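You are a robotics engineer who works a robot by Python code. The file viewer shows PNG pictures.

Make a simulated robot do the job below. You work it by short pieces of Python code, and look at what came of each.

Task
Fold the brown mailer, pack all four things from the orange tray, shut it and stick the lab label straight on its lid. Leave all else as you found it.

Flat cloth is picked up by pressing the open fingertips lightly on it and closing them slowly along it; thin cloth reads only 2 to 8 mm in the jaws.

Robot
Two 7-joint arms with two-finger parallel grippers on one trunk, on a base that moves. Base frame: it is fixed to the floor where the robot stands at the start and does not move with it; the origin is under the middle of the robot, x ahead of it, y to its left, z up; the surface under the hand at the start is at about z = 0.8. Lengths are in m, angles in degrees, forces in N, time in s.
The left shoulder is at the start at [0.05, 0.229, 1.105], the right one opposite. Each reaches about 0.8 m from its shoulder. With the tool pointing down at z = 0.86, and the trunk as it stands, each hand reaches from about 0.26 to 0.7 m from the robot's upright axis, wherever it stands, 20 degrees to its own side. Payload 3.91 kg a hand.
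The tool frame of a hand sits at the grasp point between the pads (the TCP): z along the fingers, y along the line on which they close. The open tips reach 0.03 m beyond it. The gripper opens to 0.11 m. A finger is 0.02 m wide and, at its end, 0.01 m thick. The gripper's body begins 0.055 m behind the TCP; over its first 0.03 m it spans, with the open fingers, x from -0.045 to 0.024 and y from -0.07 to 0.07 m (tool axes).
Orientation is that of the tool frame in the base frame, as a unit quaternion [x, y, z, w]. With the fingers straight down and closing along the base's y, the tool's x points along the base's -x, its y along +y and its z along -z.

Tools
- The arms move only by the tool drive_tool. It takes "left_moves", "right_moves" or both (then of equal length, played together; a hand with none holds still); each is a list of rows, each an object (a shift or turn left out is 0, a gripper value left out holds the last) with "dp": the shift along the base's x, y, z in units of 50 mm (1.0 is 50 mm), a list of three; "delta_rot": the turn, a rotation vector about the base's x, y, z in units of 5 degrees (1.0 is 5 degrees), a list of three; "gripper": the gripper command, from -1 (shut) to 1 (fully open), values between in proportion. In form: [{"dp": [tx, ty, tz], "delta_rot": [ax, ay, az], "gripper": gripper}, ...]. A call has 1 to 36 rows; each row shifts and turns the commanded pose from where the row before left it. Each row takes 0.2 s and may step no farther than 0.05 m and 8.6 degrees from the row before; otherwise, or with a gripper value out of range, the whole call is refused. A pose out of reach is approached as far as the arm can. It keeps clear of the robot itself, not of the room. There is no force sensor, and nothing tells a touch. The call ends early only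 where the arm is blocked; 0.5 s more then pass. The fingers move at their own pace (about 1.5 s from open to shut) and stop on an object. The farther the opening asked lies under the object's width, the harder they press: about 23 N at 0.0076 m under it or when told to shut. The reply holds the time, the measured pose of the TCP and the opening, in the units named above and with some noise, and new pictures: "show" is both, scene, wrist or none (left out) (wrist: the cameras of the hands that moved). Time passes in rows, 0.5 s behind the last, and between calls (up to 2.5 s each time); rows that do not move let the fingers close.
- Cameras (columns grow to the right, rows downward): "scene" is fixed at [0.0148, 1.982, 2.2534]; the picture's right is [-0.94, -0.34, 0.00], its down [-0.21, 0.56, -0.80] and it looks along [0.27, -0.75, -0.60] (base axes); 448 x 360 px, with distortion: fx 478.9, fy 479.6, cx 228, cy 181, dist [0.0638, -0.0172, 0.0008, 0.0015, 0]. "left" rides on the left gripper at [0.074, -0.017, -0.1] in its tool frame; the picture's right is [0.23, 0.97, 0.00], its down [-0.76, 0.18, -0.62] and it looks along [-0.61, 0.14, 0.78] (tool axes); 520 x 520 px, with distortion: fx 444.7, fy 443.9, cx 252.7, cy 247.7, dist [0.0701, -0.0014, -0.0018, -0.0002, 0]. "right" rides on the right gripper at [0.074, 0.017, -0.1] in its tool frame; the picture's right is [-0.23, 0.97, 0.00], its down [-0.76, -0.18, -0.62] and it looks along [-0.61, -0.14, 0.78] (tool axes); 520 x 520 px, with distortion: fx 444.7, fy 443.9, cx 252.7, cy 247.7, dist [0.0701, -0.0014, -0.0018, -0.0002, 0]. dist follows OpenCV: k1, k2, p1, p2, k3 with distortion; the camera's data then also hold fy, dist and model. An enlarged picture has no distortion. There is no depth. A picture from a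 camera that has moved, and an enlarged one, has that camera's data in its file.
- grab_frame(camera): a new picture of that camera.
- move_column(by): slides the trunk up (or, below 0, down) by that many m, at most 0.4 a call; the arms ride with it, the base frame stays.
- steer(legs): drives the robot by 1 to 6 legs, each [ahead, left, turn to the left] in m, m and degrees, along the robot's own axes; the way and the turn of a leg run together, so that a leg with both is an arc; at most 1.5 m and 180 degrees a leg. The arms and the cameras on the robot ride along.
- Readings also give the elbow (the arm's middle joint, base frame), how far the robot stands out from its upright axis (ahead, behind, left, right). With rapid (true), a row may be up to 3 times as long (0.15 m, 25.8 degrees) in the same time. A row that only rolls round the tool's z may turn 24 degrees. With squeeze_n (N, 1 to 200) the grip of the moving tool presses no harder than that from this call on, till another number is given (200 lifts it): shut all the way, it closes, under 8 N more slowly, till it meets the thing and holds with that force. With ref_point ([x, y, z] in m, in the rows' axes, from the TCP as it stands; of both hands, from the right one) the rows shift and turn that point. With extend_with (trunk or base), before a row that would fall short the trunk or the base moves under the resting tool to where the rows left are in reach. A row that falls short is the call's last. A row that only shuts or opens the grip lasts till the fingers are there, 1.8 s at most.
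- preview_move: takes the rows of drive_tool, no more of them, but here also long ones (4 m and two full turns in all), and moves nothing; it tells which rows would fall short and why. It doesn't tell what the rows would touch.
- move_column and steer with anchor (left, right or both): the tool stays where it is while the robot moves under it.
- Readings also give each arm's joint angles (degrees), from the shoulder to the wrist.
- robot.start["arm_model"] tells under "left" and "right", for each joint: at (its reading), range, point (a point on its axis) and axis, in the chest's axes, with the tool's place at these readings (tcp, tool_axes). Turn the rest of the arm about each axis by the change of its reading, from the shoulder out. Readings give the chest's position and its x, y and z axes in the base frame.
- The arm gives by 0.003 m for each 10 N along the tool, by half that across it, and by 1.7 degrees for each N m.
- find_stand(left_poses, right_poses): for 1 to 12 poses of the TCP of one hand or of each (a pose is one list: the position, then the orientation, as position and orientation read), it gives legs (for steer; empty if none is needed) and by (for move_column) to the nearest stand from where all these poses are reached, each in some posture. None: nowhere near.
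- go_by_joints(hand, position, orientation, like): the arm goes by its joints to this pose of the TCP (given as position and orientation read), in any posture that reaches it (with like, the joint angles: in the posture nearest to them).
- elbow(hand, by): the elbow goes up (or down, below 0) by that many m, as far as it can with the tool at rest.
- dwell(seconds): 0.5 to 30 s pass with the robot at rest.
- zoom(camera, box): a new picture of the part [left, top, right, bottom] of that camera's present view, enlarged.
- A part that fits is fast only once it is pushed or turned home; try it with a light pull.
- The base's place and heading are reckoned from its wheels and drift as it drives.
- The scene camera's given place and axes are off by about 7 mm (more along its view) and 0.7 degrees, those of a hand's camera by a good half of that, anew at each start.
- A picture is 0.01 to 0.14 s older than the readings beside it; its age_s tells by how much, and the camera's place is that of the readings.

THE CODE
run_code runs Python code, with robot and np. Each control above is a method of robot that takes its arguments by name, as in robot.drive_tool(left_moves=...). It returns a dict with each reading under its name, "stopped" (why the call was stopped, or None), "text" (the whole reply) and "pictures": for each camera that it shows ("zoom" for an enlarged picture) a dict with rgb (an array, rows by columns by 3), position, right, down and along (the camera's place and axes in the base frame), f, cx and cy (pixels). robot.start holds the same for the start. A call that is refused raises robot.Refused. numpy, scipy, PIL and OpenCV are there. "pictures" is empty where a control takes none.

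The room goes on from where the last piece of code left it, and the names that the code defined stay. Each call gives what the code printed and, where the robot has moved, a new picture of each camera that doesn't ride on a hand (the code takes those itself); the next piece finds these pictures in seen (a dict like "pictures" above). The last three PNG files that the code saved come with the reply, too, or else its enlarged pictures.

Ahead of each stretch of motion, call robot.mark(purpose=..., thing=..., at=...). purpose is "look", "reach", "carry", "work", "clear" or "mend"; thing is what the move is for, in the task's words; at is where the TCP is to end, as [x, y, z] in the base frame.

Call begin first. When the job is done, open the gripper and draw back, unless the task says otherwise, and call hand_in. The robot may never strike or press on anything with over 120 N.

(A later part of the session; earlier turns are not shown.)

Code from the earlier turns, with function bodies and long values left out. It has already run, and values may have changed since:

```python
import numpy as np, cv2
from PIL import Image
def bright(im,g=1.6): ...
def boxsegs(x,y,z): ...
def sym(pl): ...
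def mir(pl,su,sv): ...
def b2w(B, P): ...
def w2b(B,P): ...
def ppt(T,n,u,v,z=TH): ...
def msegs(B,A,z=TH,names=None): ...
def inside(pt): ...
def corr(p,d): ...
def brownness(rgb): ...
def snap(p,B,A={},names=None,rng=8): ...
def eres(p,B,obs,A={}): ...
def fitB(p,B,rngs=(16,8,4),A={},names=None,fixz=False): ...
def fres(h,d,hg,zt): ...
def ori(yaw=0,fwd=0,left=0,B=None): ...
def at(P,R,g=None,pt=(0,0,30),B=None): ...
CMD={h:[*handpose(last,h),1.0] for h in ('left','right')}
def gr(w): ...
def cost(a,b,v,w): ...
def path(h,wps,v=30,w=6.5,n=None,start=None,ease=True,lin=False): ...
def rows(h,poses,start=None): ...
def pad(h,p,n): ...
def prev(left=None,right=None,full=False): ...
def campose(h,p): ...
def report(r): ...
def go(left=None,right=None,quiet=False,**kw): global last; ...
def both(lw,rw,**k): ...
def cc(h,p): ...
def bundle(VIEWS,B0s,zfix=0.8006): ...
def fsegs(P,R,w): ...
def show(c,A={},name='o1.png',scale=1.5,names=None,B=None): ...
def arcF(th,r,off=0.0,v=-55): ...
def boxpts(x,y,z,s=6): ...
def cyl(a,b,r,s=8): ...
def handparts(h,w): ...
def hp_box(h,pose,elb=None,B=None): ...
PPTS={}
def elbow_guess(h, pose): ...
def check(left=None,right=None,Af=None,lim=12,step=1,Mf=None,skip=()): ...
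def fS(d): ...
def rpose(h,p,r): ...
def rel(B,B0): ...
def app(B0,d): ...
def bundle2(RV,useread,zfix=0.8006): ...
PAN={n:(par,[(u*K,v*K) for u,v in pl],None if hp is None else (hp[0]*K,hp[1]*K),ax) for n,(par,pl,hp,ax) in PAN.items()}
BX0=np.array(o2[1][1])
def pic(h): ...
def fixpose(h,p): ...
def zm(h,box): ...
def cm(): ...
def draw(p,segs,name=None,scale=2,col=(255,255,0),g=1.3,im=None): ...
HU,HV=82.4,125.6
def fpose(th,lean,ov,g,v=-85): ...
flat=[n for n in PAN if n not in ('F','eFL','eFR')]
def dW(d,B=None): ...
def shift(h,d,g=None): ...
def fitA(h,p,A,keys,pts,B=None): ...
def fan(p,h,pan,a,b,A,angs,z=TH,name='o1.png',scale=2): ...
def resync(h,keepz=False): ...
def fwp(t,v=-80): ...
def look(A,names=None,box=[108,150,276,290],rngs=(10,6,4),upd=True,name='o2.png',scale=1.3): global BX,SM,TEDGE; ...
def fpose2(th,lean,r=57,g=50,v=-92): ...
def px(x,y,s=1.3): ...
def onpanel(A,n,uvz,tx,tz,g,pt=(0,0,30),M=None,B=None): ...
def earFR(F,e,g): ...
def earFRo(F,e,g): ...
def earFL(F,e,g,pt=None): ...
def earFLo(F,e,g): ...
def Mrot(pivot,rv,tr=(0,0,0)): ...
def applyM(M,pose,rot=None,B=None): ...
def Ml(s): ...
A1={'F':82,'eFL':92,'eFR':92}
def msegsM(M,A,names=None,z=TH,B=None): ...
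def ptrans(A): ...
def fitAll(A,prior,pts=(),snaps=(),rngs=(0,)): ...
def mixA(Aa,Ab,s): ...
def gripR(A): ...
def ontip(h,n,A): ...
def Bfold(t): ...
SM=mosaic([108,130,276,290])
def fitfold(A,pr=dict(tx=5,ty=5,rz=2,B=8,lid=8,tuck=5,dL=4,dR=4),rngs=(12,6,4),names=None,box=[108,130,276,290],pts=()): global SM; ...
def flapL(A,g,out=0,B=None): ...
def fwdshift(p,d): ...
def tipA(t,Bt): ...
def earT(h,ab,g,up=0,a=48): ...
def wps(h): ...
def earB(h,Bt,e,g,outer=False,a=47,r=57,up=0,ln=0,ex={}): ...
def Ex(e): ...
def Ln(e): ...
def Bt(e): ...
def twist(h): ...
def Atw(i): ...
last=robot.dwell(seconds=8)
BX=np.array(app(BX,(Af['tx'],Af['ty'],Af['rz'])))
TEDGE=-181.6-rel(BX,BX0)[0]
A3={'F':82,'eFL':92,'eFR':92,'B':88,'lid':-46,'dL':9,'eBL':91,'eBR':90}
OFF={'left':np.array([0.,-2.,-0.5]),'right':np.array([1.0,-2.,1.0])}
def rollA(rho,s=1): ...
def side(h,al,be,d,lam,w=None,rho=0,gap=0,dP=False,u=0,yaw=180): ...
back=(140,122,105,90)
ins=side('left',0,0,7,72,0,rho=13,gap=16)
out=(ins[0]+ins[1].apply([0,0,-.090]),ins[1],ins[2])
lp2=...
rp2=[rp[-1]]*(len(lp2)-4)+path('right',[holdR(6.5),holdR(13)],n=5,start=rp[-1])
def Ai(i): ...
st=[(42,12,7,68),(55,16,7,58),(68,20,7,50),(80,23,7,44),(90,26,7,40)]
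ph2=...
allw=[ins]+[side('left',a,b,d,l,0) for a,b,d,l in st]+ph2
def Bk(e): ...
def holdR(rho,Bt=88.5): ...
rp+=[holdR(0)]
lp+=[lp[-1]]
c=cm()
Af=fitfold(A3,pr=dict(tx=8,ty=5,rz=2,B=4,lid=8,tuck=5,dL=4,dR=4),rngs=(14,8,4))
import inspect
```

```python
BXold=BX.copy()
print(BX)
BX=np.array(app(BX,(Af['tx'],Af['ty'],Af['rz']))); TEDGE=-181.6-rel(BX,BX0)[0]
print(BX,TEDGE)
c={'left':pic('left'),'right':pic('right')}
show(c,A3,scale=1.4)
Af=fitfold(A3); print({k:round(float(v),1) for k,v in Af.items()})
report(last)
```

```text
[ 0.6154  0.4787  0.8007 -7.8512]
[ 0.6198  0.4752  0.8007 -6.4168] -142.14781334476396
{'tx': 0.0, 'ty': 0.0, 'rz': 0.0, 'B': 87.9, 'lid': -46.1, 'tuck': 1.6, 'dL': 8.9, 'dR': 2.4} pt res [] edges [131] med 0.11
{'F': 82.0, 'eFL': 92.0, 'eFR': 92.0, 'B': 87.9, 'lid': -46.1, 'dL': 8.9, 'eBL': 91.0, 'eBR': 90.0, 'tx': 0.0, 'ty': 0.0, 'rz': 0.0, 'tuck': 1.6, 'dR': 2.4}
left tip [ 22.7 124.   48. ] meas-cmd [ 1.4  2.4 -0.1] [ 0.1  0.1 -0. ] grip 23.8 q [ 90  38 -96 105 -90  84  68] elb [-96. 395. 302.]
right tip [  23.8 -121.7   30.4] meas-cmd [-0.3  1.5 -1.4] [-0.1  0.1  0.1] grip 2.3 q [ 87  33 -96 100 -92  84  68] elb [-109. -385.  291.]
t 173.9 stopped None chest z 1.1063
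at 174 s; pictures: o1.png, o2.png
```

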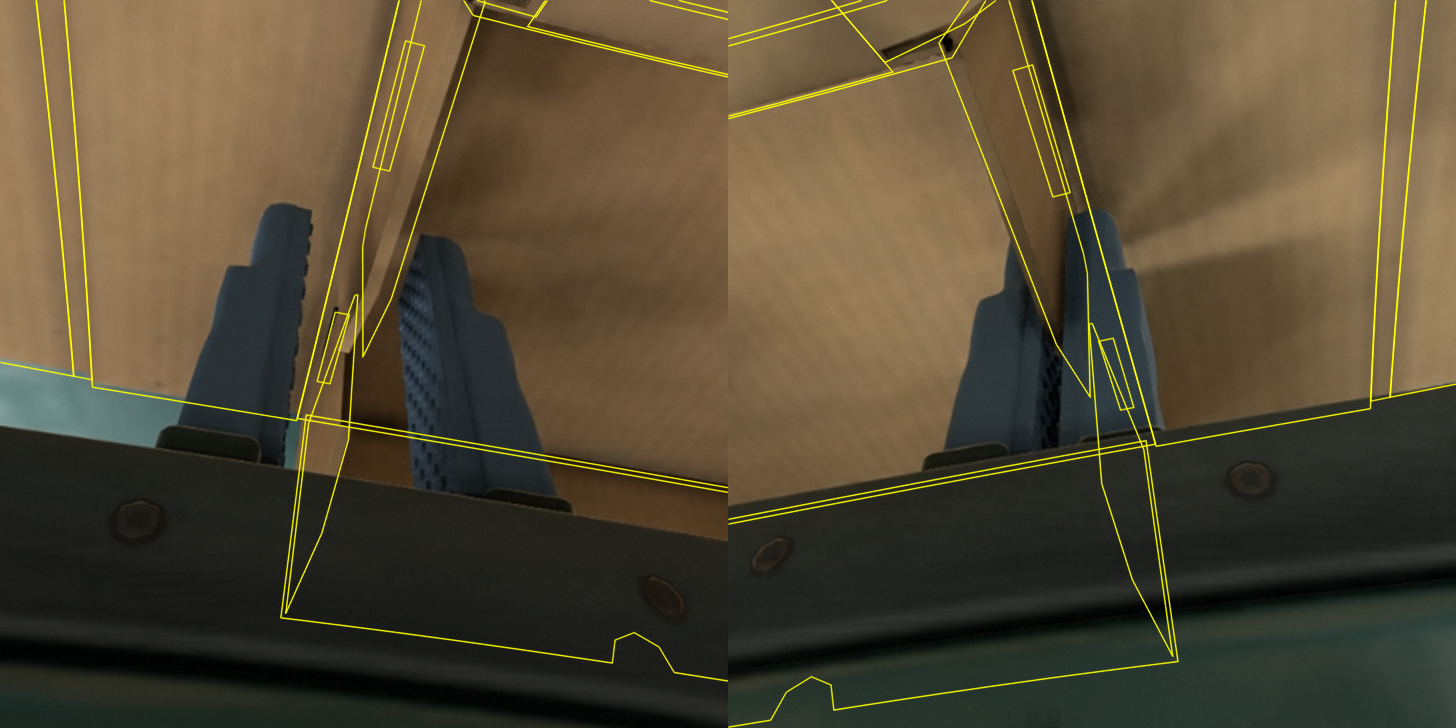

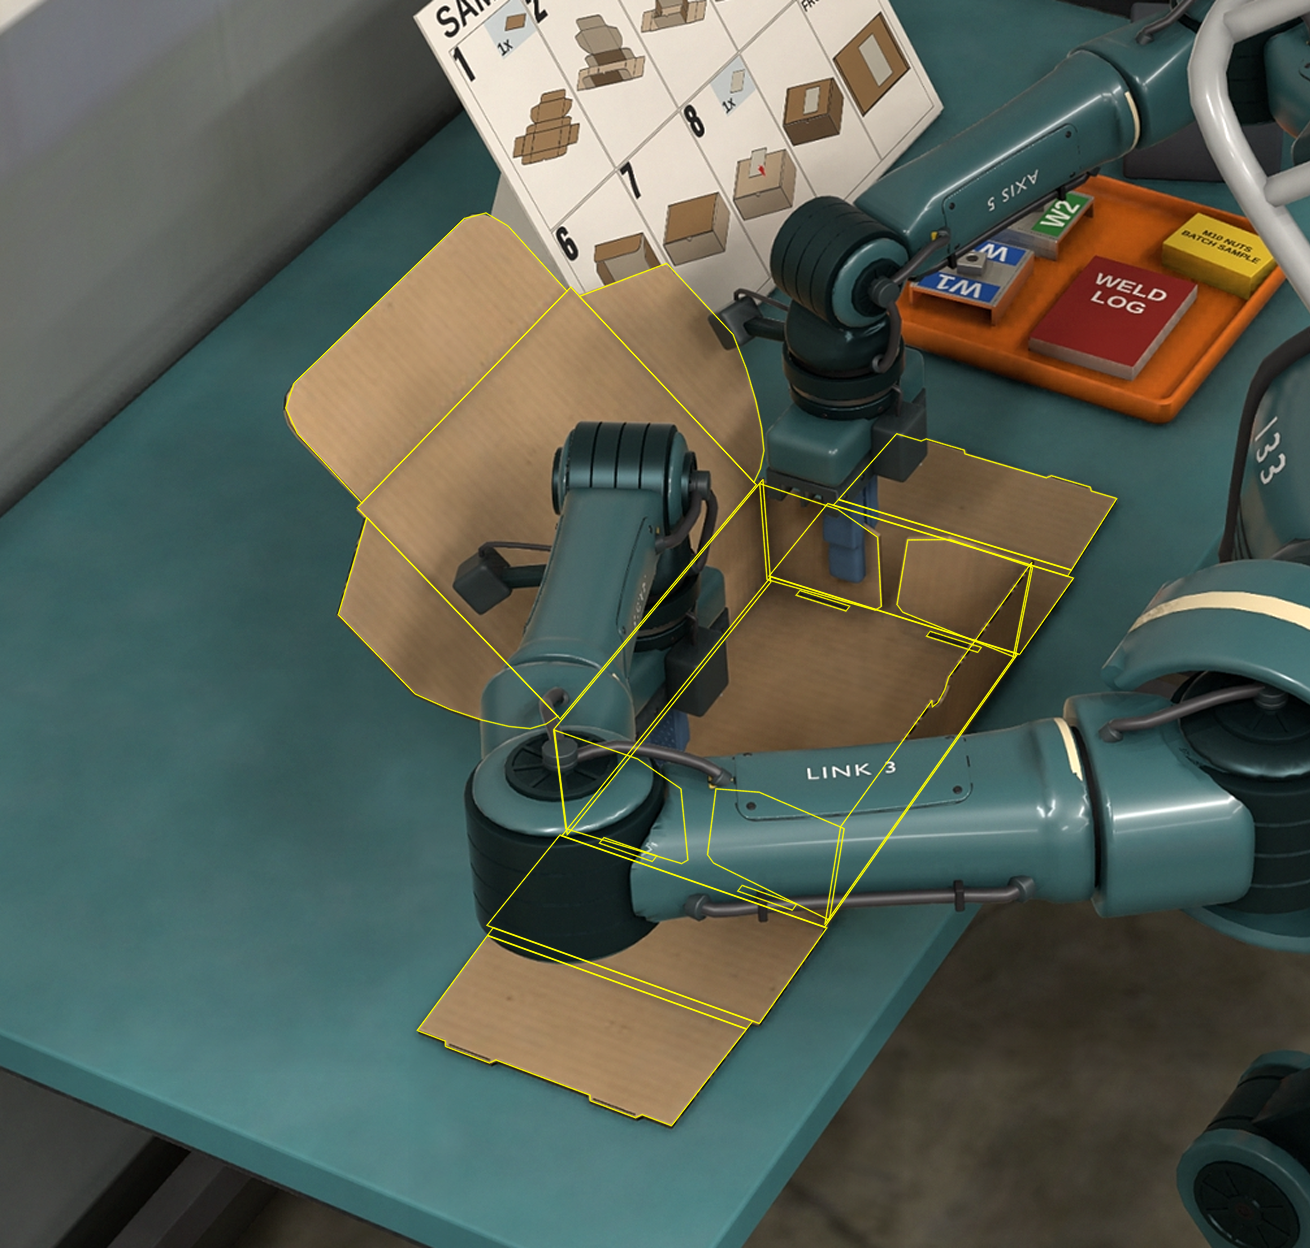

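```python
R0=tuple(CMD['right'])
def holdR2(rho): return applyM(Mrot((0,-HV,0),(rho,0,0)),R0)
A3.update({'B':88,'lid':-46,'dL':9,'dR':2,'tuck':2})
p1=side('left',0,0,7,72,0,rho=13,gap=16)
print('insert tip',w2b(BX,p1[0]+p1[1].apply([0,0,.03])).round(1))
pre=fwdshift(p1,-0.03) if False else None
T=ptrans({**A3,**rollA(13)}); print('edge',ppt(T,'IL',0,286.5,0),ppt(T,'IL',0,210.4,0))
lw=[at((28,126,100),ori(180),gr(24)),at((14,235,118),ori(180,left=-40),gr(8)),at((2,305,92),ori(180,left=-66),-1)]
L=path('left',lw,v=32)
n=len(L)
Rr=[holdR2(0)]*5+path('right',[holdR2(13)],n=n-5,start=holdR2(0))
rho=lambda i: float(np.degrees((Rr[min(i,len(Rr)-1)][1]*R0[1].inv()).magnitude()))
check(L,Rr,lambda i:{**A3,**rollA(rho(i))},lim=14)
prev(L,Rr)
for i,p in enumerate(L): print(i,w2b(BX,p[0]+p[1].apply([0,0,.03])).round(),round(rho(i),1))
```

```text
insert tip [ -0.  213.   52.5]
edge [  0.     275.9379  92.7023] [  0.     201.7883  75.5836]
13 rows; close: {'Lfing-eBL': (9.3, 0), 'Rfing-eBR': (-0.9, 0)}
13 rows: every row is in reach
0 [ 24. 122.  68.] 0.0
1 [ 28. 125.  99.] 0.0
2 [ 27. 130. 103.] 0.0
3 [ 26. 142. 107.] 0.0
4 [ 23. 161. 110.] 0.0
5 [ 21. 183. 112.] 0.9
6 [ 18. 206. 115.] 2.8
7 [ 15. 227. 117.] 4.6
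8 [ 13. 245. 118.] 6.5
9 [ 10. 262. 114.] 8.4
10 [  7. 279. 107.] 10.2
11 [  4. 296.  97.] 12.1
12 [  2. 305.  92.] 13.0
at 174 s; pictures: scene
```

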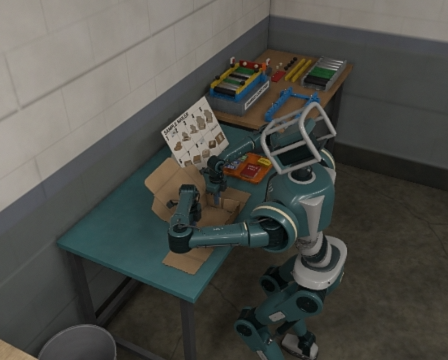

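```python
lw=[at((28,126,100),ori(180),gr(24)),at((14,238,120),ori(180,left=-40),gr(8)),at((2,308,84),ori(180,left=-68),-1)]
L=path('left',lw,v=32); n=len(L)
Rr=[holdR2(0)]*5+path('right',[holdR2(13)],n=n-5,start=holdR2(0))
check(L,Rr,lambda i:{**A3,**rollA(rho(i))},lim=14)
robot.mark(purpose='reach',thing='left side wall of the mailer',at=[float(x) for x in L[-1][0]])
r=go(L,Rr)
c=cm(); Ar={**A3,**rollA(13)}
show(c,Ar,scale=1.4)
Af=fitfold(Ar,pr=dict(tx=5,ty=5,rz=2,rx=3,tz=5,B=8,lid=8,SL=5,SR=5,IL=4,dL=4))
```

```text
14 rows; close: {'Lfing-eBL': (9.3, 0), 'Rfing-eBR': (-0.9, 0)}
left tip [  5.  310.   85.7] meas-cmd [3.1 2.  1.6] [-0.3  0.2 -0.1] grip 0.0 q [ 61  78 -80  83 -22  77 -16] elb [-274.  528.  267.]
right tip [  23.9 -128.3   29.6] meas-cmd [-0.5  2.3 -1.9] [-0.7 -0.3 -0.1] grip 2.3 q [ 83  41 -92 103 -89  75  60] elb [-139. -423.  274.]
t 177.2 stopped None chest z 1.1063
{'tx': 1.7, 'ty': -2.5, 'rz': -0.7, 'rx': 12.2, 'tz': 26.0, 'B': 88.5, 'lid': -47.1, 'SL': -0.6, 'SR': 12.1, 'IL': 1.1, 'dL': 9.1} pt res [] edges [125] med 0.08
at 177 s; pictures: scene, o1.png, o2.png
```

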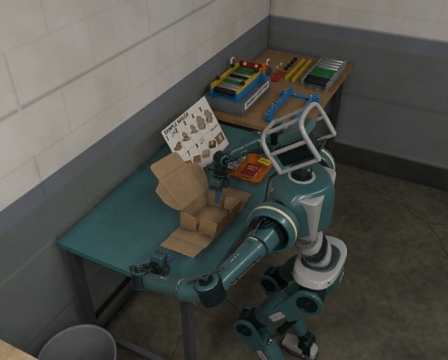

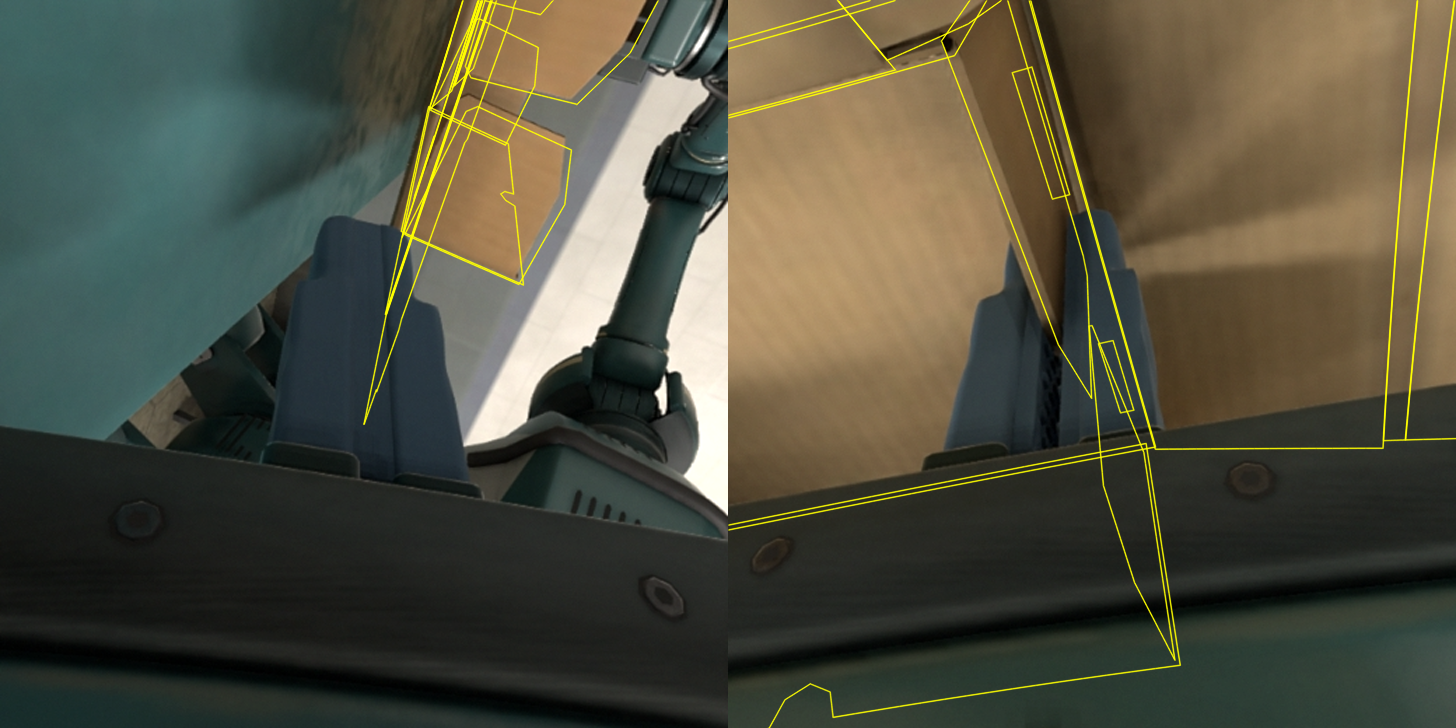

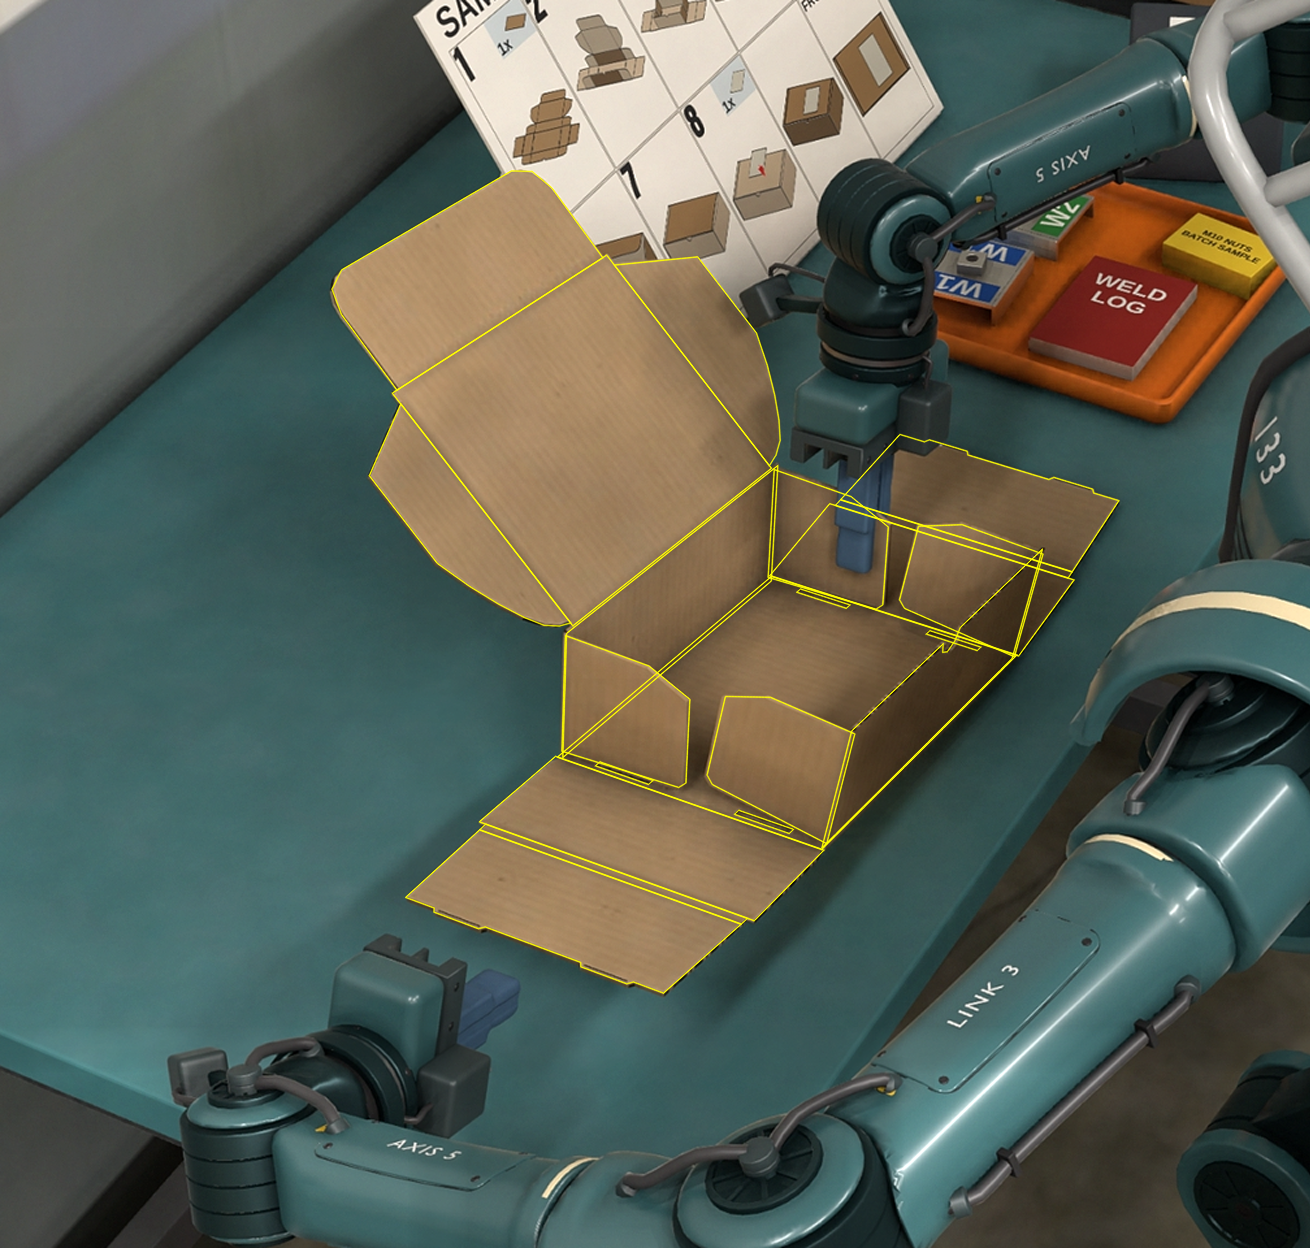

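```python
def tipb(p): return w2b(BX,p[0]+p[1].apply([0,0,.03]))
p0=at((1,284,62),ori(180,left=-72),-1)
p1=side('left',0,0,7,72,0,rho=12.2,gap=16)
st=[(20,6,7,72,6),(42,12,7,68,0),(55,16,7,58,0),(68,20,7,50,0),(80,23,7,44,0),(90,26,7,40,0)]
La=path('left',[p0,p1],v=25)
# joint stage
seq=[(0,0,7,72,12.2,16),(2,0.5,7,72,12,4)]+[(a,b,d,l,r_,0) for a,b,d,l,r_ in st]
seq=np.array(seq,float); tt=np.array([0,1,3.5,6.5,8.5,10.5,12.5,14.5])
ts=np.r_[np.arange(1,15),14.5]
S=np.array([np.interp(ts,tt,seq[:,k]) for k in range(6)]).T
Lb=[side('left',a,b,d,l,0,rho=r_,gap=g) for a,b,d,l,r_,g in S]
Rb=[holdR2(r_*13/12.2) for a,b,d,l,r_,g in S]
L=La+Lb; Rr=[tuple(CMD['right'])]*len(La)+Rb
def Ai(i):
    j=i-len(La)
    if j<0: return {**A3,**rollA(12.2)}
    a,b,d,l,r_,g=S[j]; return {**A3,**rollA(r_),'SL':a,'TL':b/2,'IL':b/2}
check(L,Rr,Ai,lim=14)
for i,p in enumerate(L):
    q=L[i-1] if i else CMD['left']
    print(i,tipb(p).round(),round(np.linalg.norm(p[0]-q[0])*1000),round(np.degrees((p[1]*q[1].inv()).magnitude()),1))
for i in range(len(La)-3,len(L),2):
    CM=dict(CMD); check([L[i]],[Rr[i]],Ai(i),lim=6,skip=('eBR',))
prev(L,Rr)
```

```text
21 rows; close: {'Rfing-eBR': (-0.9, 12), 'Lfing-IL': (-1.4, 8), 'Lbody-IL': (9.7, 5), 'Lfing-SL': (4.9, 20), 'Lfing-TL': (1.4, 20)}
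0 [  2. 301.  75.] 11 1.3
1 [  1. 286.  63.] 21 2.5
2 [  1. 268.  56.] 19 0.2
3 [  0. 248.  51.] 20 0.0
4 [  0. 226.  48.] 22 0.0
5 [  0. 214.  48.] 12 0.0
6 [ -0. 211.  62.] 14 0.0
7 [ -0. 211.  61.] 1 0.0
8 [ -0. 209.  59.] 2 0.0
9 [  0. 206.  58.] 3 0.7
10 [ -0. 202.  57.] 4 1.3
11 [ -0. 198.  56.] 5 1.3
12 [  0. 191.  59.] 8 3.2
13 [  0. 184.  66.] 13 5.0
14 [  0. 176.  73.] 13 4.5
15 [  0. 167.  78.] 12 4.0
16 [ -0. 157.  82.] 12 3.5
17 [ -0. 148.  85.] 11 3.0
18 [  0. 139.  86.] 10 2.5
19 [ -0. 131.  87.] 9 2.0
20 [ -0. 127.  87.] 4 1.0
1 rows; close: {}
1 rows; close: {'Lfing-IL': (1.8, 0)}
1 rows; close: {'Lfing-TL': (4.2, 0), 'Lfing-IL': (-0.4, 0)}
1 rows; close: {'Lfing-TL': (3.8, 0), 'Lfing-IL': (-0.1, 0)}
1 rows; close: {'Lfing-TL': (3.3, 0), 'Lfing-IL': (1.0, 0)}
1 rows; close: {'Lfing-TL': (3.2, 0), 'Lfing-IL': (1.1, 0)}
1 rows; close: {'Lfing-TL': (2.7, 0), 'Lfing-IL': (0.8, 0)}
1 rows; close: {'Lfing-TL': (2.0, 0), 'Lfing-IL': (0.7, 0)}
1 rows; close: {'Lfing-SL': (5.3, 0), 'Lfing-TL': (1.5, 0), 'Lfing-IL': (0.7, 0)}
21 rows: every row is in reach
at 177 s; pictures: scene
```

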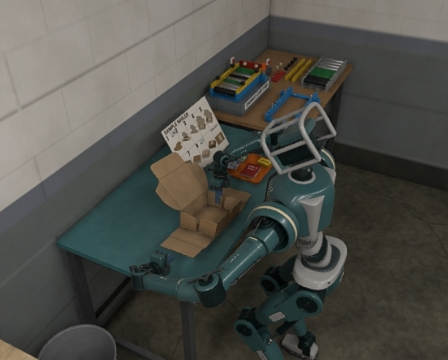

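```python
seq=np.array([(0,0,7,72,12.2,16),(6,2,7,72,11,3),(24,7,7,72,5.5,0)]+[(a,b,d,l,r_,0) for a,b,d,l,r_ in st[1:]],float)
tt=np.array([0,1,3,5,7,9,11,13.]); ts=np.arange(1,14)
S=np.array([np.interp(ts,tt,seq[:,k]) for k in range(6)]).T
Lb=[side('left',a,b,d,l,0,rho=r_,gap=g) for a,b,d,l,r_,g in S]
Rb=[holdR2(r_*13/12.2) for a,b,d,l,r_,g in S]
L=La+Lb; Rr=[tuple(CMD['right'])]*len(La)+Rb
robot.mark(purpose='work',thing='fold the left side wall of the mailer up',at=[float(x) for x in L[-1][0]])
r=go(L,Rr)
c=cm(); Ar={**A3,'SL':90,'TL':13,'IL':13}
Af=fitfold(Ar,pr=dict(tx=5,ty=5,rz=2,rx=1,tz=1,B=8,lid=8,SL=8,SR=2,IL=10,TL=10,F=4))
show(c,Af,scale=1.4)
```

```text
left tip [  1.9 130.1  89. ] meas-cmd [1.8 2.7 2.2] [0.2 0.1 0.2] grip 0.0 q [ 84  64 -91 114 -67  55  42] elb [-196.  491.  289.]
right tip [  23.8 -124.3   32.3] meas-cmd [-0.4 -1.3  0.5] [ 0.  -0.  -0.4] grip 2.3 q [ 87  33 -96 101 -93  84  68] elb [-113. -386.  289.]
t 181.5 stopped None chest z 1.1031
code14:75: RuntimeWarning: invalid value encountered in divide
  w=np.clip(g[k-6:k+7],0,None); out.append((n,c,uv[0]+nv*(s[k-6:k+7]*w).sum()/w.sum(),nv))
Traceback (most recent call last):
  File "code77", line 10, in <module>
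    Af=fitfold(Ar,pr=dict(tx=5,ty=5,rz=2,rx=1,tz=1,B=8,lid=8,SL=8,SR=2,IL=10,TL=10,F=4))
  File "code61", line 8, in fitfold
    Af=fitAll({**A1,**A},pr,pts,[('scene',SM,names or [n for n in flat if n[0]!='e'])],rngs=rngs)
  File "code55", line 18, in fitAll
    s=least_squares(f,x,loss='soft_l1'); x=s.x
ValueError: Residuals are not finite in the initial point.
at 181 s; pictures: scene, 611_zoom.png, 612_zoom.png, 613_zoom.png
```

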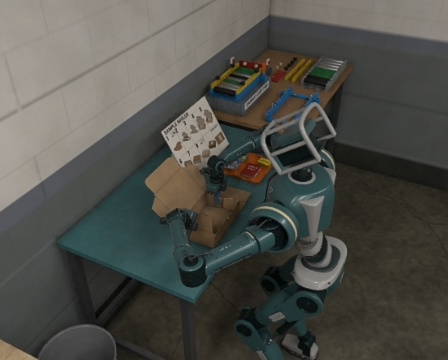

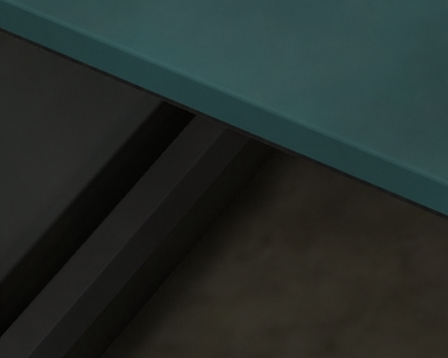

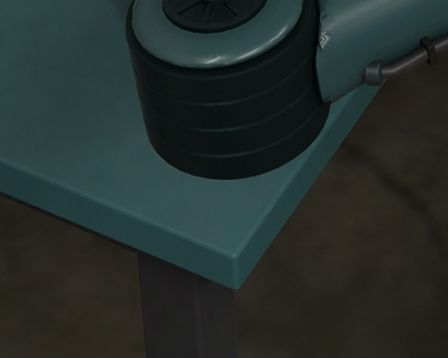

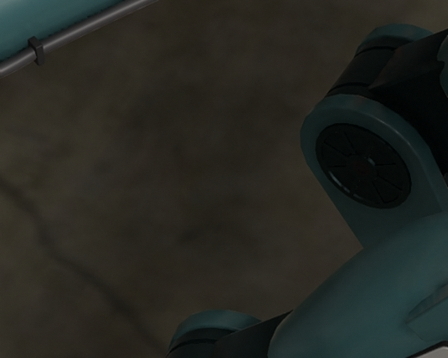

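```python
_snap=snap
def snap(*a,**k): return [o for o in _snap(*a,**k) if np.all(np.isfinite(o[2]))]
Af=fitfold(Ar,pr=dict(tx=5,ty=5,rz=2,rx=1,tz=1,B=8,lid=8,SL=8,SR=2,IL=10,TL=10,F=4))
show(c,Af,scale=1.4)
Image.fromarray(np.hstack([draw(c['left'],[],scale=1.4),cv2.resize(bright(SM['rgb'],1.6)[300:800,300:800],(728,728))])).save('o3.png')
```

```text
{'tx': 1.6, 'ty': -3.2, 'rz': -0.0, 'rx': 0.2, 'tz': 0.0, 'B': 89.2, 'lid': -48.0, 'SL': 87.6, 'SR': 1.5, 'IL': 3.0, 'TL': 1.4, 'F': 82.0} pt res [] edges [89] med 0.11
at 181 s; pictures: o2.png, o1.png, o3.png
```

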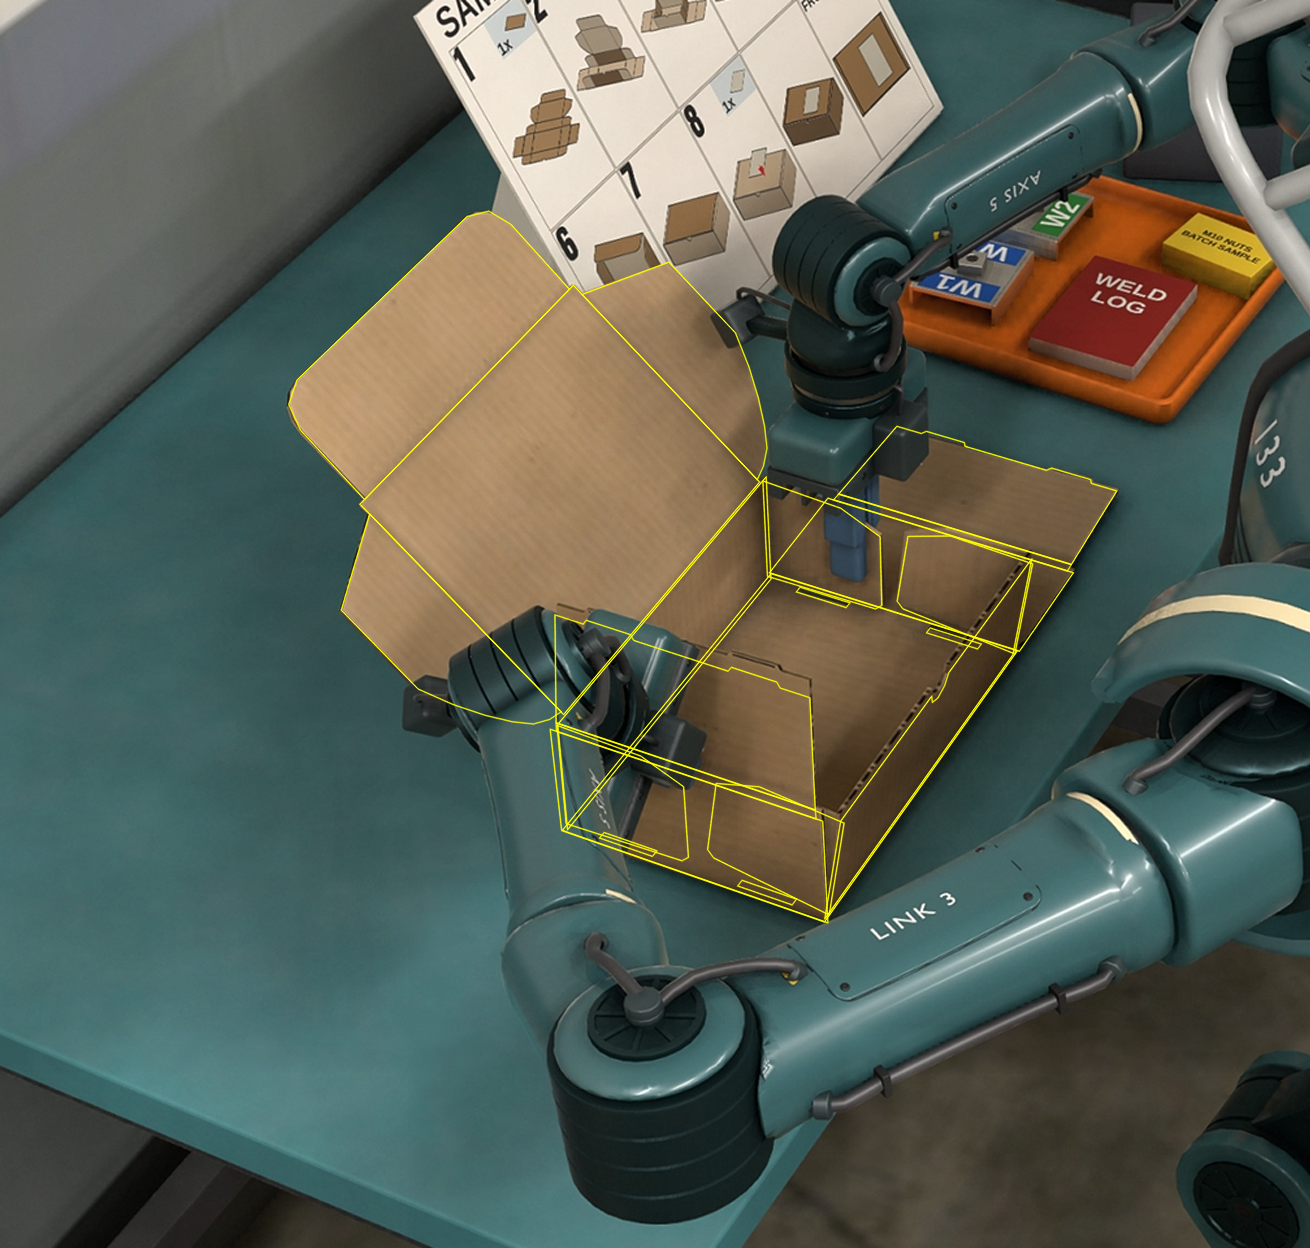

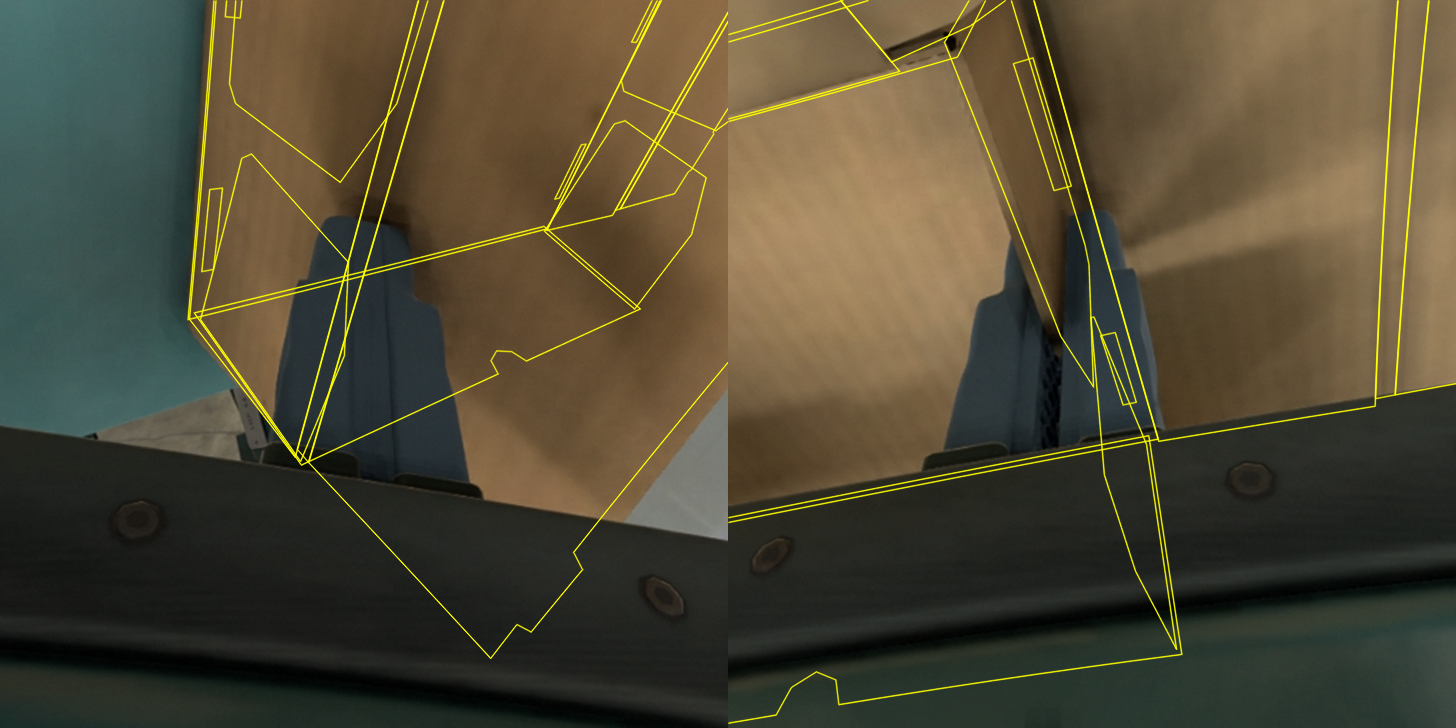

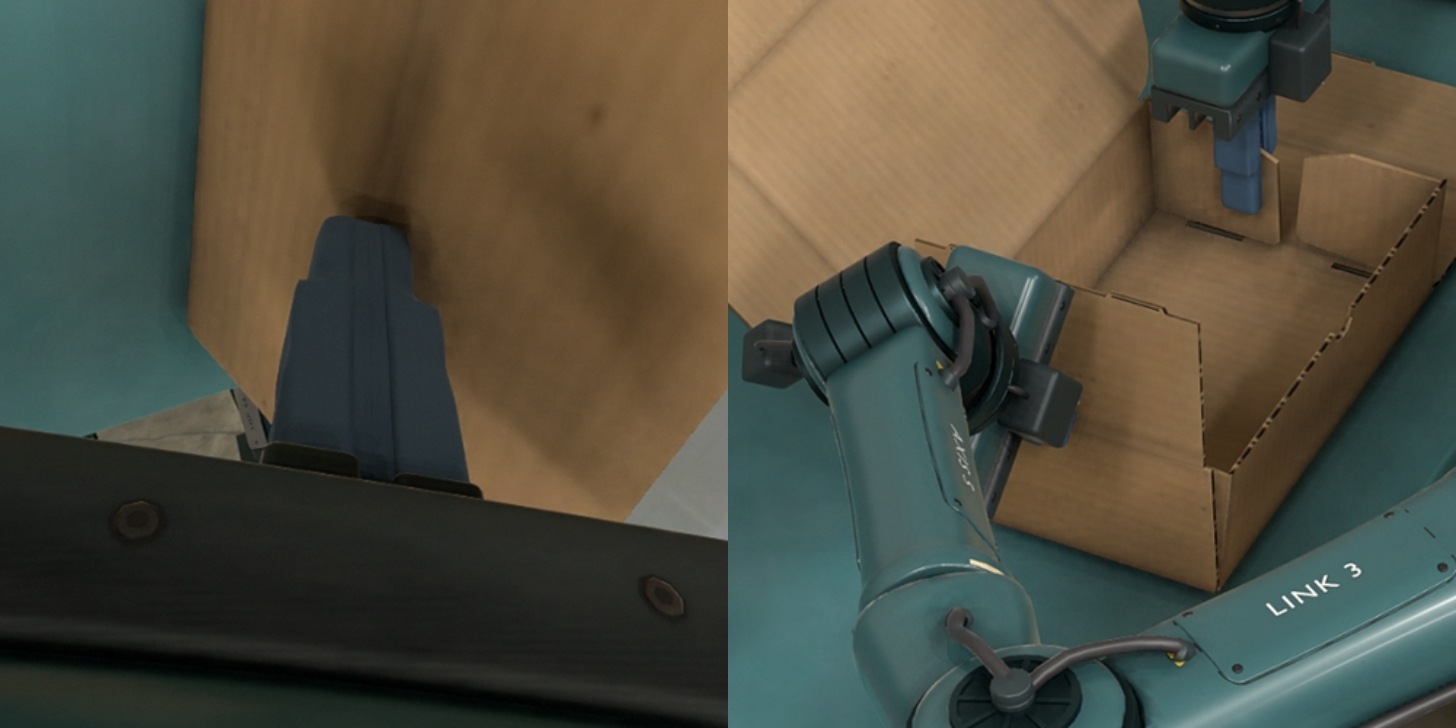

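```python
print(PAN['IL'],PAN['TL'],PAN['SL'],PAN['eFL'])
Af2=fitAll({**A1,**Ar,'TL':6,'IL':6},dict(tx=5,ty=5,rz=2,B=8,lid=8,SL=8,SR=2,IL=5,TL=5,F=4),[],[('scene',SM,[n for n in flat if n[0]!='e']+['F']),('left',c['left'],['SL','IL'])],rngs=(10,6,4))
draw(cc('scene',SM),msegs(BX,Af2),'o2.png',scale=1.3,g=1.6)
def sketch(items,name='o3.png',ax=1,rng=(20,260,-10,230),sc=2.0,cols=4):
    ims=[]
    for h,pose,A in items:
        W,H=int((rng[1]-rng[0])*sc),int((rng[3]-rng[2])*sc); im=np.full((H,W,3),255,np.uint8)
        def P(q): return np.c_[(q[:,ax]-rng[0])*sc,(rng[3]-q[:,2])*sc].round().astype(int)
        T=ptrans(A)
        for pn in PAN:
            if ax==1 and pn in('F','B','lid','tuck','dL','dR'): continue
            for x,y in P((PPTS[pn]@T[pn].T)[:,:3]): cv2.circle(im,(int(x),int(y)),2,(160,110,50),-1)
        for hh,pp in (zip(h,pose) if isinstance(h,(list,tuple)) else [(h,pose)]):
            Hh=hp_box(hh,(pp[0]-dW(OFF[hh]),pp[1],pp[2]),elbow_guess(hh,pp))
            for k,v in Hh.items():
                for x,y in P(v): cv2.circle(im,(int(x),int(y)),1,(0,0,200) if k=='fing' else (0,120,120),-1)
        cv2.line(im,(0,int(rng[3]*sc)),(W,int(rng[3]*sc)),(0,0,0),1); cv2.rectangle(im,(0,0),(W-1,H-1),(0,0,0),1); ims.append(im)
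    while len(ims)%cols: ims.append(np.full_like(ims[0],255))
    Image.fromarray(np.vstack([np.hstack(ims[i:i+cols]) for i in range(0,len(ims),cols)])).save(name)
plan=[(26,7,40,0,False),(38,20,40,30,False),(52,36,40,54,False),(66,38,36,None,True),(90,45,24,None,True),(110,47,14,None,True),(135,47,5,None,True),(160,46,0,None,True)]
its=[]
for be,d,lam,w,dP in plan:
    p=side('left',90,be,d,lam,w,dP=dP); its.append(('left',p,{**A3,'SL':90,'TL':be/2,'IL':be/2})); print(be,tipb(p).round(1),round((p[2]+1)*55,1))
sketch(its,sc=1.6)
```

```text
('TL', [(79.4, 210.41), (76.4225, 286.53475000000003), (59.05375, 286.53475000000003), (57.06875, 289.81), (30.271250000000002, 289.81), (28.286250000000003, 286.53475000000003), (-28.286250000000003, 286.53475000000003), (-30.271250000000002, 289.81), (-57.06875, 289.81), (-59.05375, 286.53475000000003), (-76.4225, 286.53475000000003), (-79.4, 210.41)], (0.0, 210.41), (1, 0, 0)) ('SL', [(79.69775, 203.95875), (79.4, 210.41), (-79.4, 210.41), (-79.69775, 203.95875)], (0.0, 203.95875), (1, 0, 0)) ('base', [(83.66775, 125.55125000000001), (83.66775, 203.95875), (-83.66775, 203.95875), (-83.66775, 125.55125000000001)], (0.0, 125.55125000000001), (1, 0, 0)) ('F', [(-85.15650000000001, 122.27600000000001), (-85.15650000000001, 195.5225), (-89.325, 199.79025000000001), (-141.9275, 199.79025000000001), (-154.83, 174.18375), (-158.30375, 122.27600000000001)], (0.0, 122.27600000000001), (1, 0, 0))
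{'tx': 2.4, 'ty': -3.6, 'rz': -0.2, 'B': 89.8, 'lid': -48.5, 'SL': 88.9, 'SR': 1.1, 'IL': 2.6, 'TL': 2.0, 'F': 82.0} pt res [] edges [91, 1] med 0.15
26 [ -0.  127.3  86.8] 0.0
38 [  0.  128.7  86.8] 30.0
52 [ -0.  121.1  85.7] 54.0
66 [ -0.  105.5  87.4] 48.4
90 [-0.  99.5 74.1] 55.9
110 [ 0.  99.3 62. ] 53.1
135 [  0.  104.2  47.9] 42.0
160 [  0.  112.6  37.8] 25.0
at 181 s; pictures: o2.png, o3.png
```

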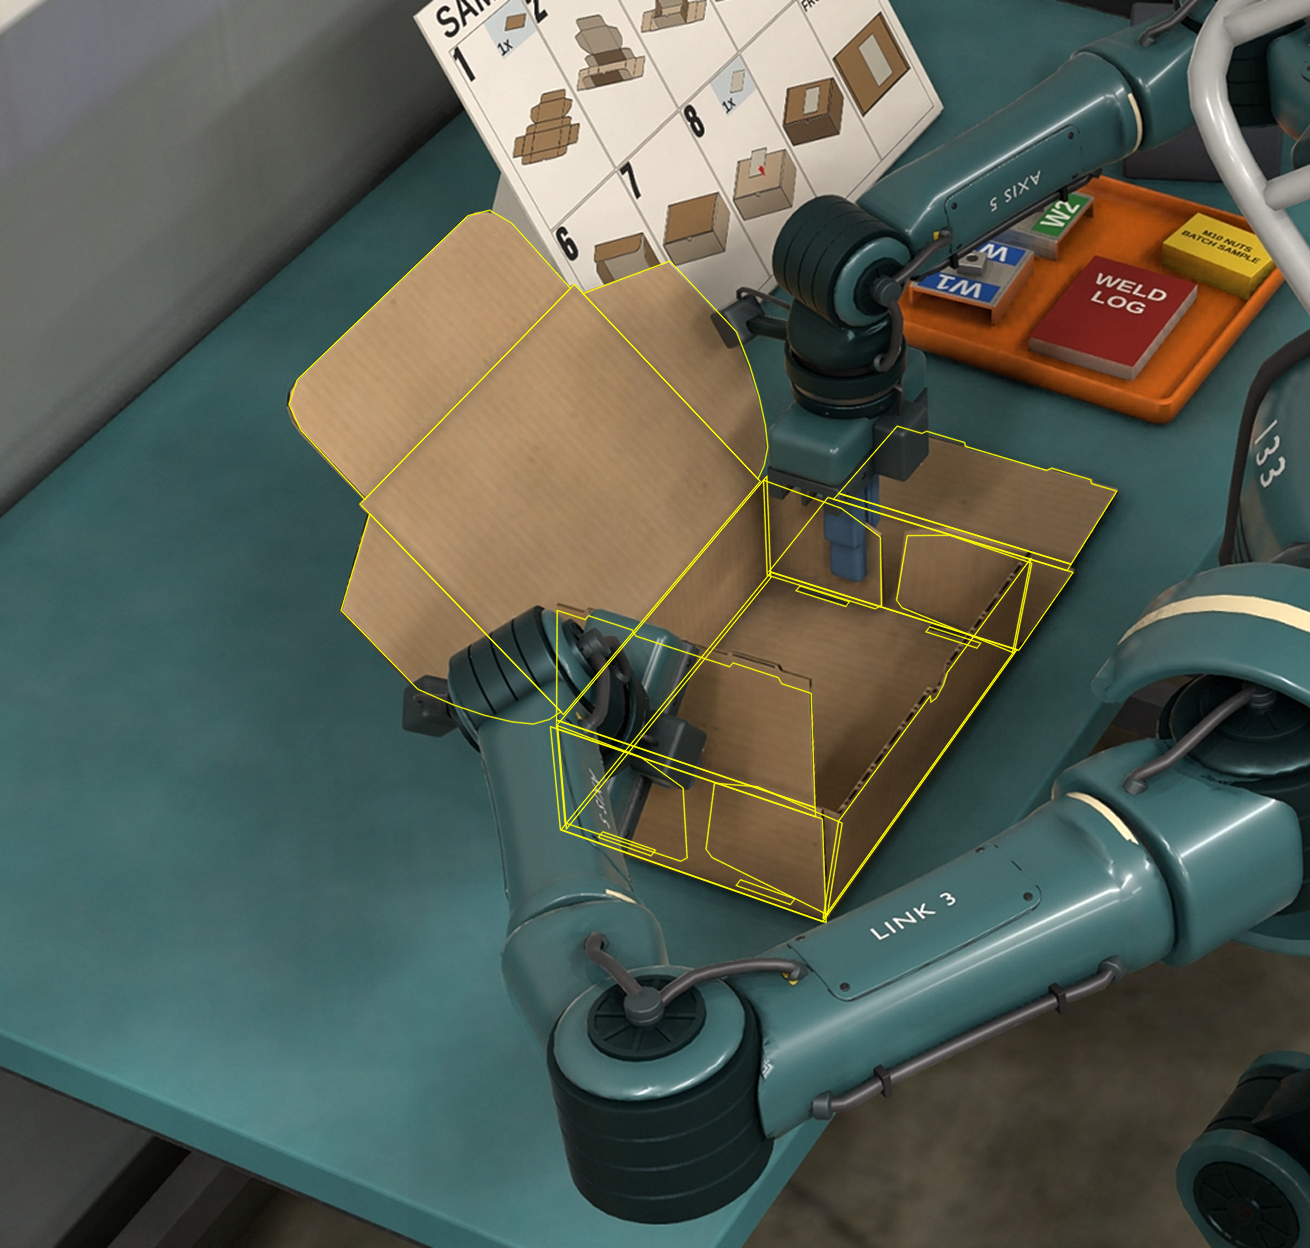

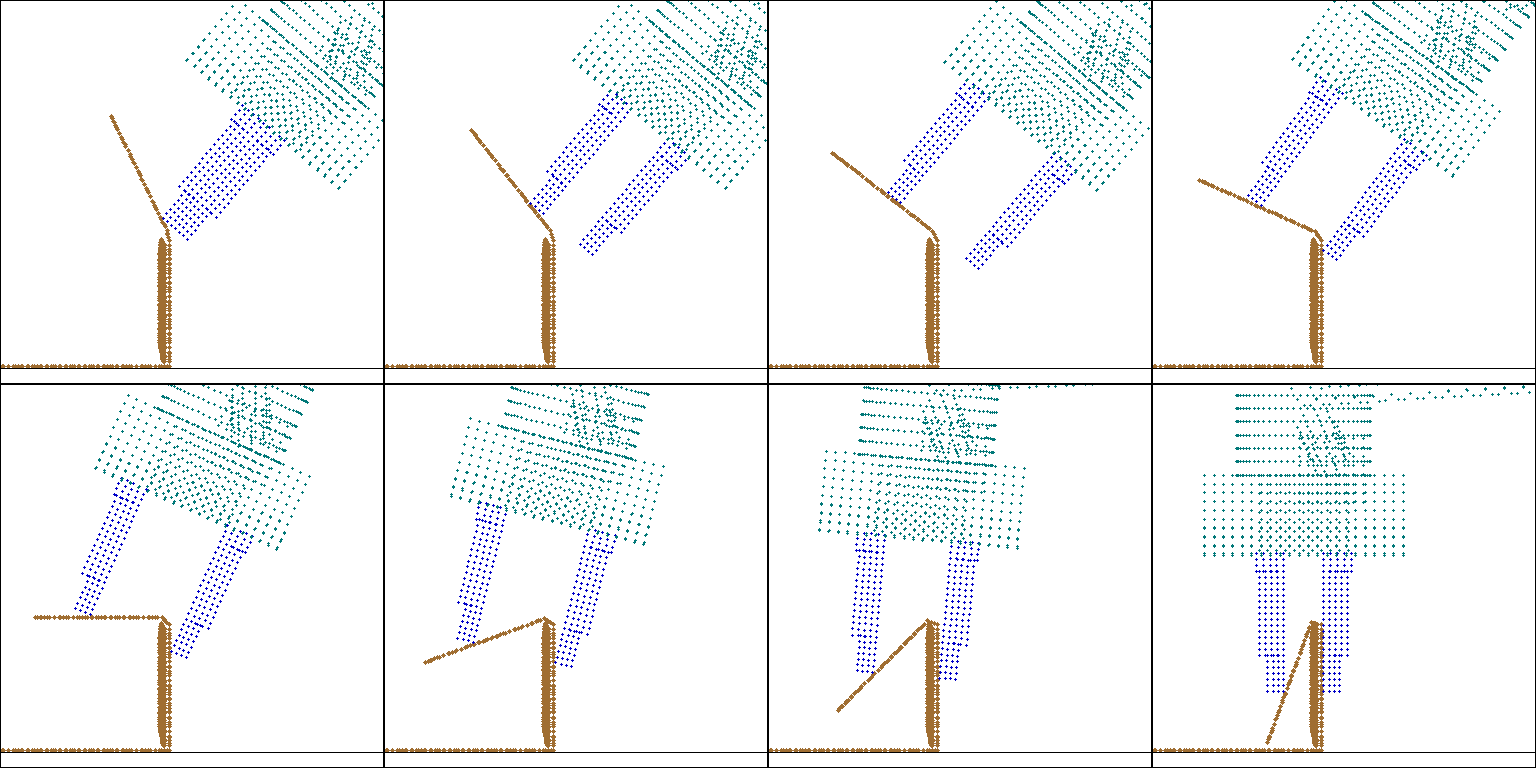

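```python
BX=np.array(app(BX,(2.0,-3.3,0))); TEDGE=-181.6-rel(BX,BX0)[0]
def sidew(h,be,d,lam,dP,wfix=None,al=90,**k):
    p=side(h,al,be,d,lam,wfix,dP=dP,**k); return p,(p[2]+1)*55
def rollover(h,K,w0,al=90,**k):
    """K rows: be,d,lam,dP,w(None: trailing pad on the wall); quantised opening"""
    out=[]; wl=w0
    for be,d,lam,dP,w in K:
        p,ww=sidew(h,be,d,lam,dP,w,al,**k)
        if abs(ww-wl)<3.2: ww=wl
        p,_=sidew(h,be,d,lam,dP,ww,al,**k); wl=ww; out.append(p)
    return out
K1=[(16,13,40,False,7),(19,18,40,False,15),(23,23,40,False,23),(28,28,40,False,31),(35,33,40,False,39),(44,37,40,False,46),(54,38,39,True,46),(64,39,36,True,None),(74,41,31,True,None),(84,44,27,True,None),(93,45,23,True,None),(102,46,18,True,None),(110,47,14,True,None)]
L=rollover('left',K1,0)
for k,p in zip(K1,L):
    w=(p[2]+1)*55; print(k[0],tipb(p).round(1),round(w,1),'lead',w2b(BX,p[0]+p[1].apply([0,w/2000,.03])).round(1),'trail',w2b(BX,p[0]+p[1].apply([0,-w/2000,.03])).round(1))
print('now',tipb(CMD['left']).round(1))
check(L,None,lambda i:{**A3,'SL':90,'TL':K1[i][0]/2,'IL':K1[i][0]/2},lim=10)
prev(L)
```

```text
16 [ -0.  130.1  90.7] 7.0 lead [ -0.  127.4  92.9] trail [ -0.  132.8  88.4]
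19 [  0.  130.7  92.7] 15.0 lead [  0.  124.9  97.5] trail [  0.  136.4  87.8]
23 [  0.  130.4  94.3] 23.0 lead [  0.  121.6 101.7] trail [  0.  139.2  86.9]
28 [  0.  128.9  95.3] 31.0 lead [  0.  117.1 105.3] trail [ -0.  140.8  85.4]
35 [ -0.  125.8  95.1] 39.0 lead [ -0.  110.8 107.7] trail [  0.  140.7  82.6]
44 [ -0.  121.   92.5] 46.0 lead [  0.  103.4 107.3] trail [ -0.  138.7  77.7]
54 [  0.  108.6  94.2] 46.0 lead [  0.   90.8 108.7] trail [  0.  126.5  79.8]
64 [  0.  104.4  89.8] 46.0 lead [  0.   85.7 103.3] trail [  0.  123.   76.3]
74 [ -0.  102.9  84. ] 51.8 lead [ 0.  80.7 97.3] trail [ -0.  125.1  70.6]
84 [  0.  100.4  77.7] 55.5 lead [-0.  75.6 90.3] trail [  0.  125.1  65.1]
93 [-0.  99.4 72.1] 55.5 lead [ 0.  73.9 83. ] trail [  0.  125.   61.3]
102 [-0.  99.6 66.8] 55.5 lead [ 0.  73.2 75.4] trail [ -0.  126.   58.2]
110 [  0.  100.5  61.7] 55.5 lead [ 0.  73.6 68.4] trail [  0.  127.5  55. ]
now [ -2.  130.6  86.8]
13 rows; close: {'Lfing-SL': (-0.7, 7), 'Lfing-TL': (-0.7, 7), 'Lfing-IL': (0.4, 4), 'Rfing-eBR': (-0.3, 12), 'Lfing-eFL': (4.6, 10), 'Lfing-eBL': (2.7, 10)}
13 rows: every row is in reach
at 181 s; pictures: scene
```

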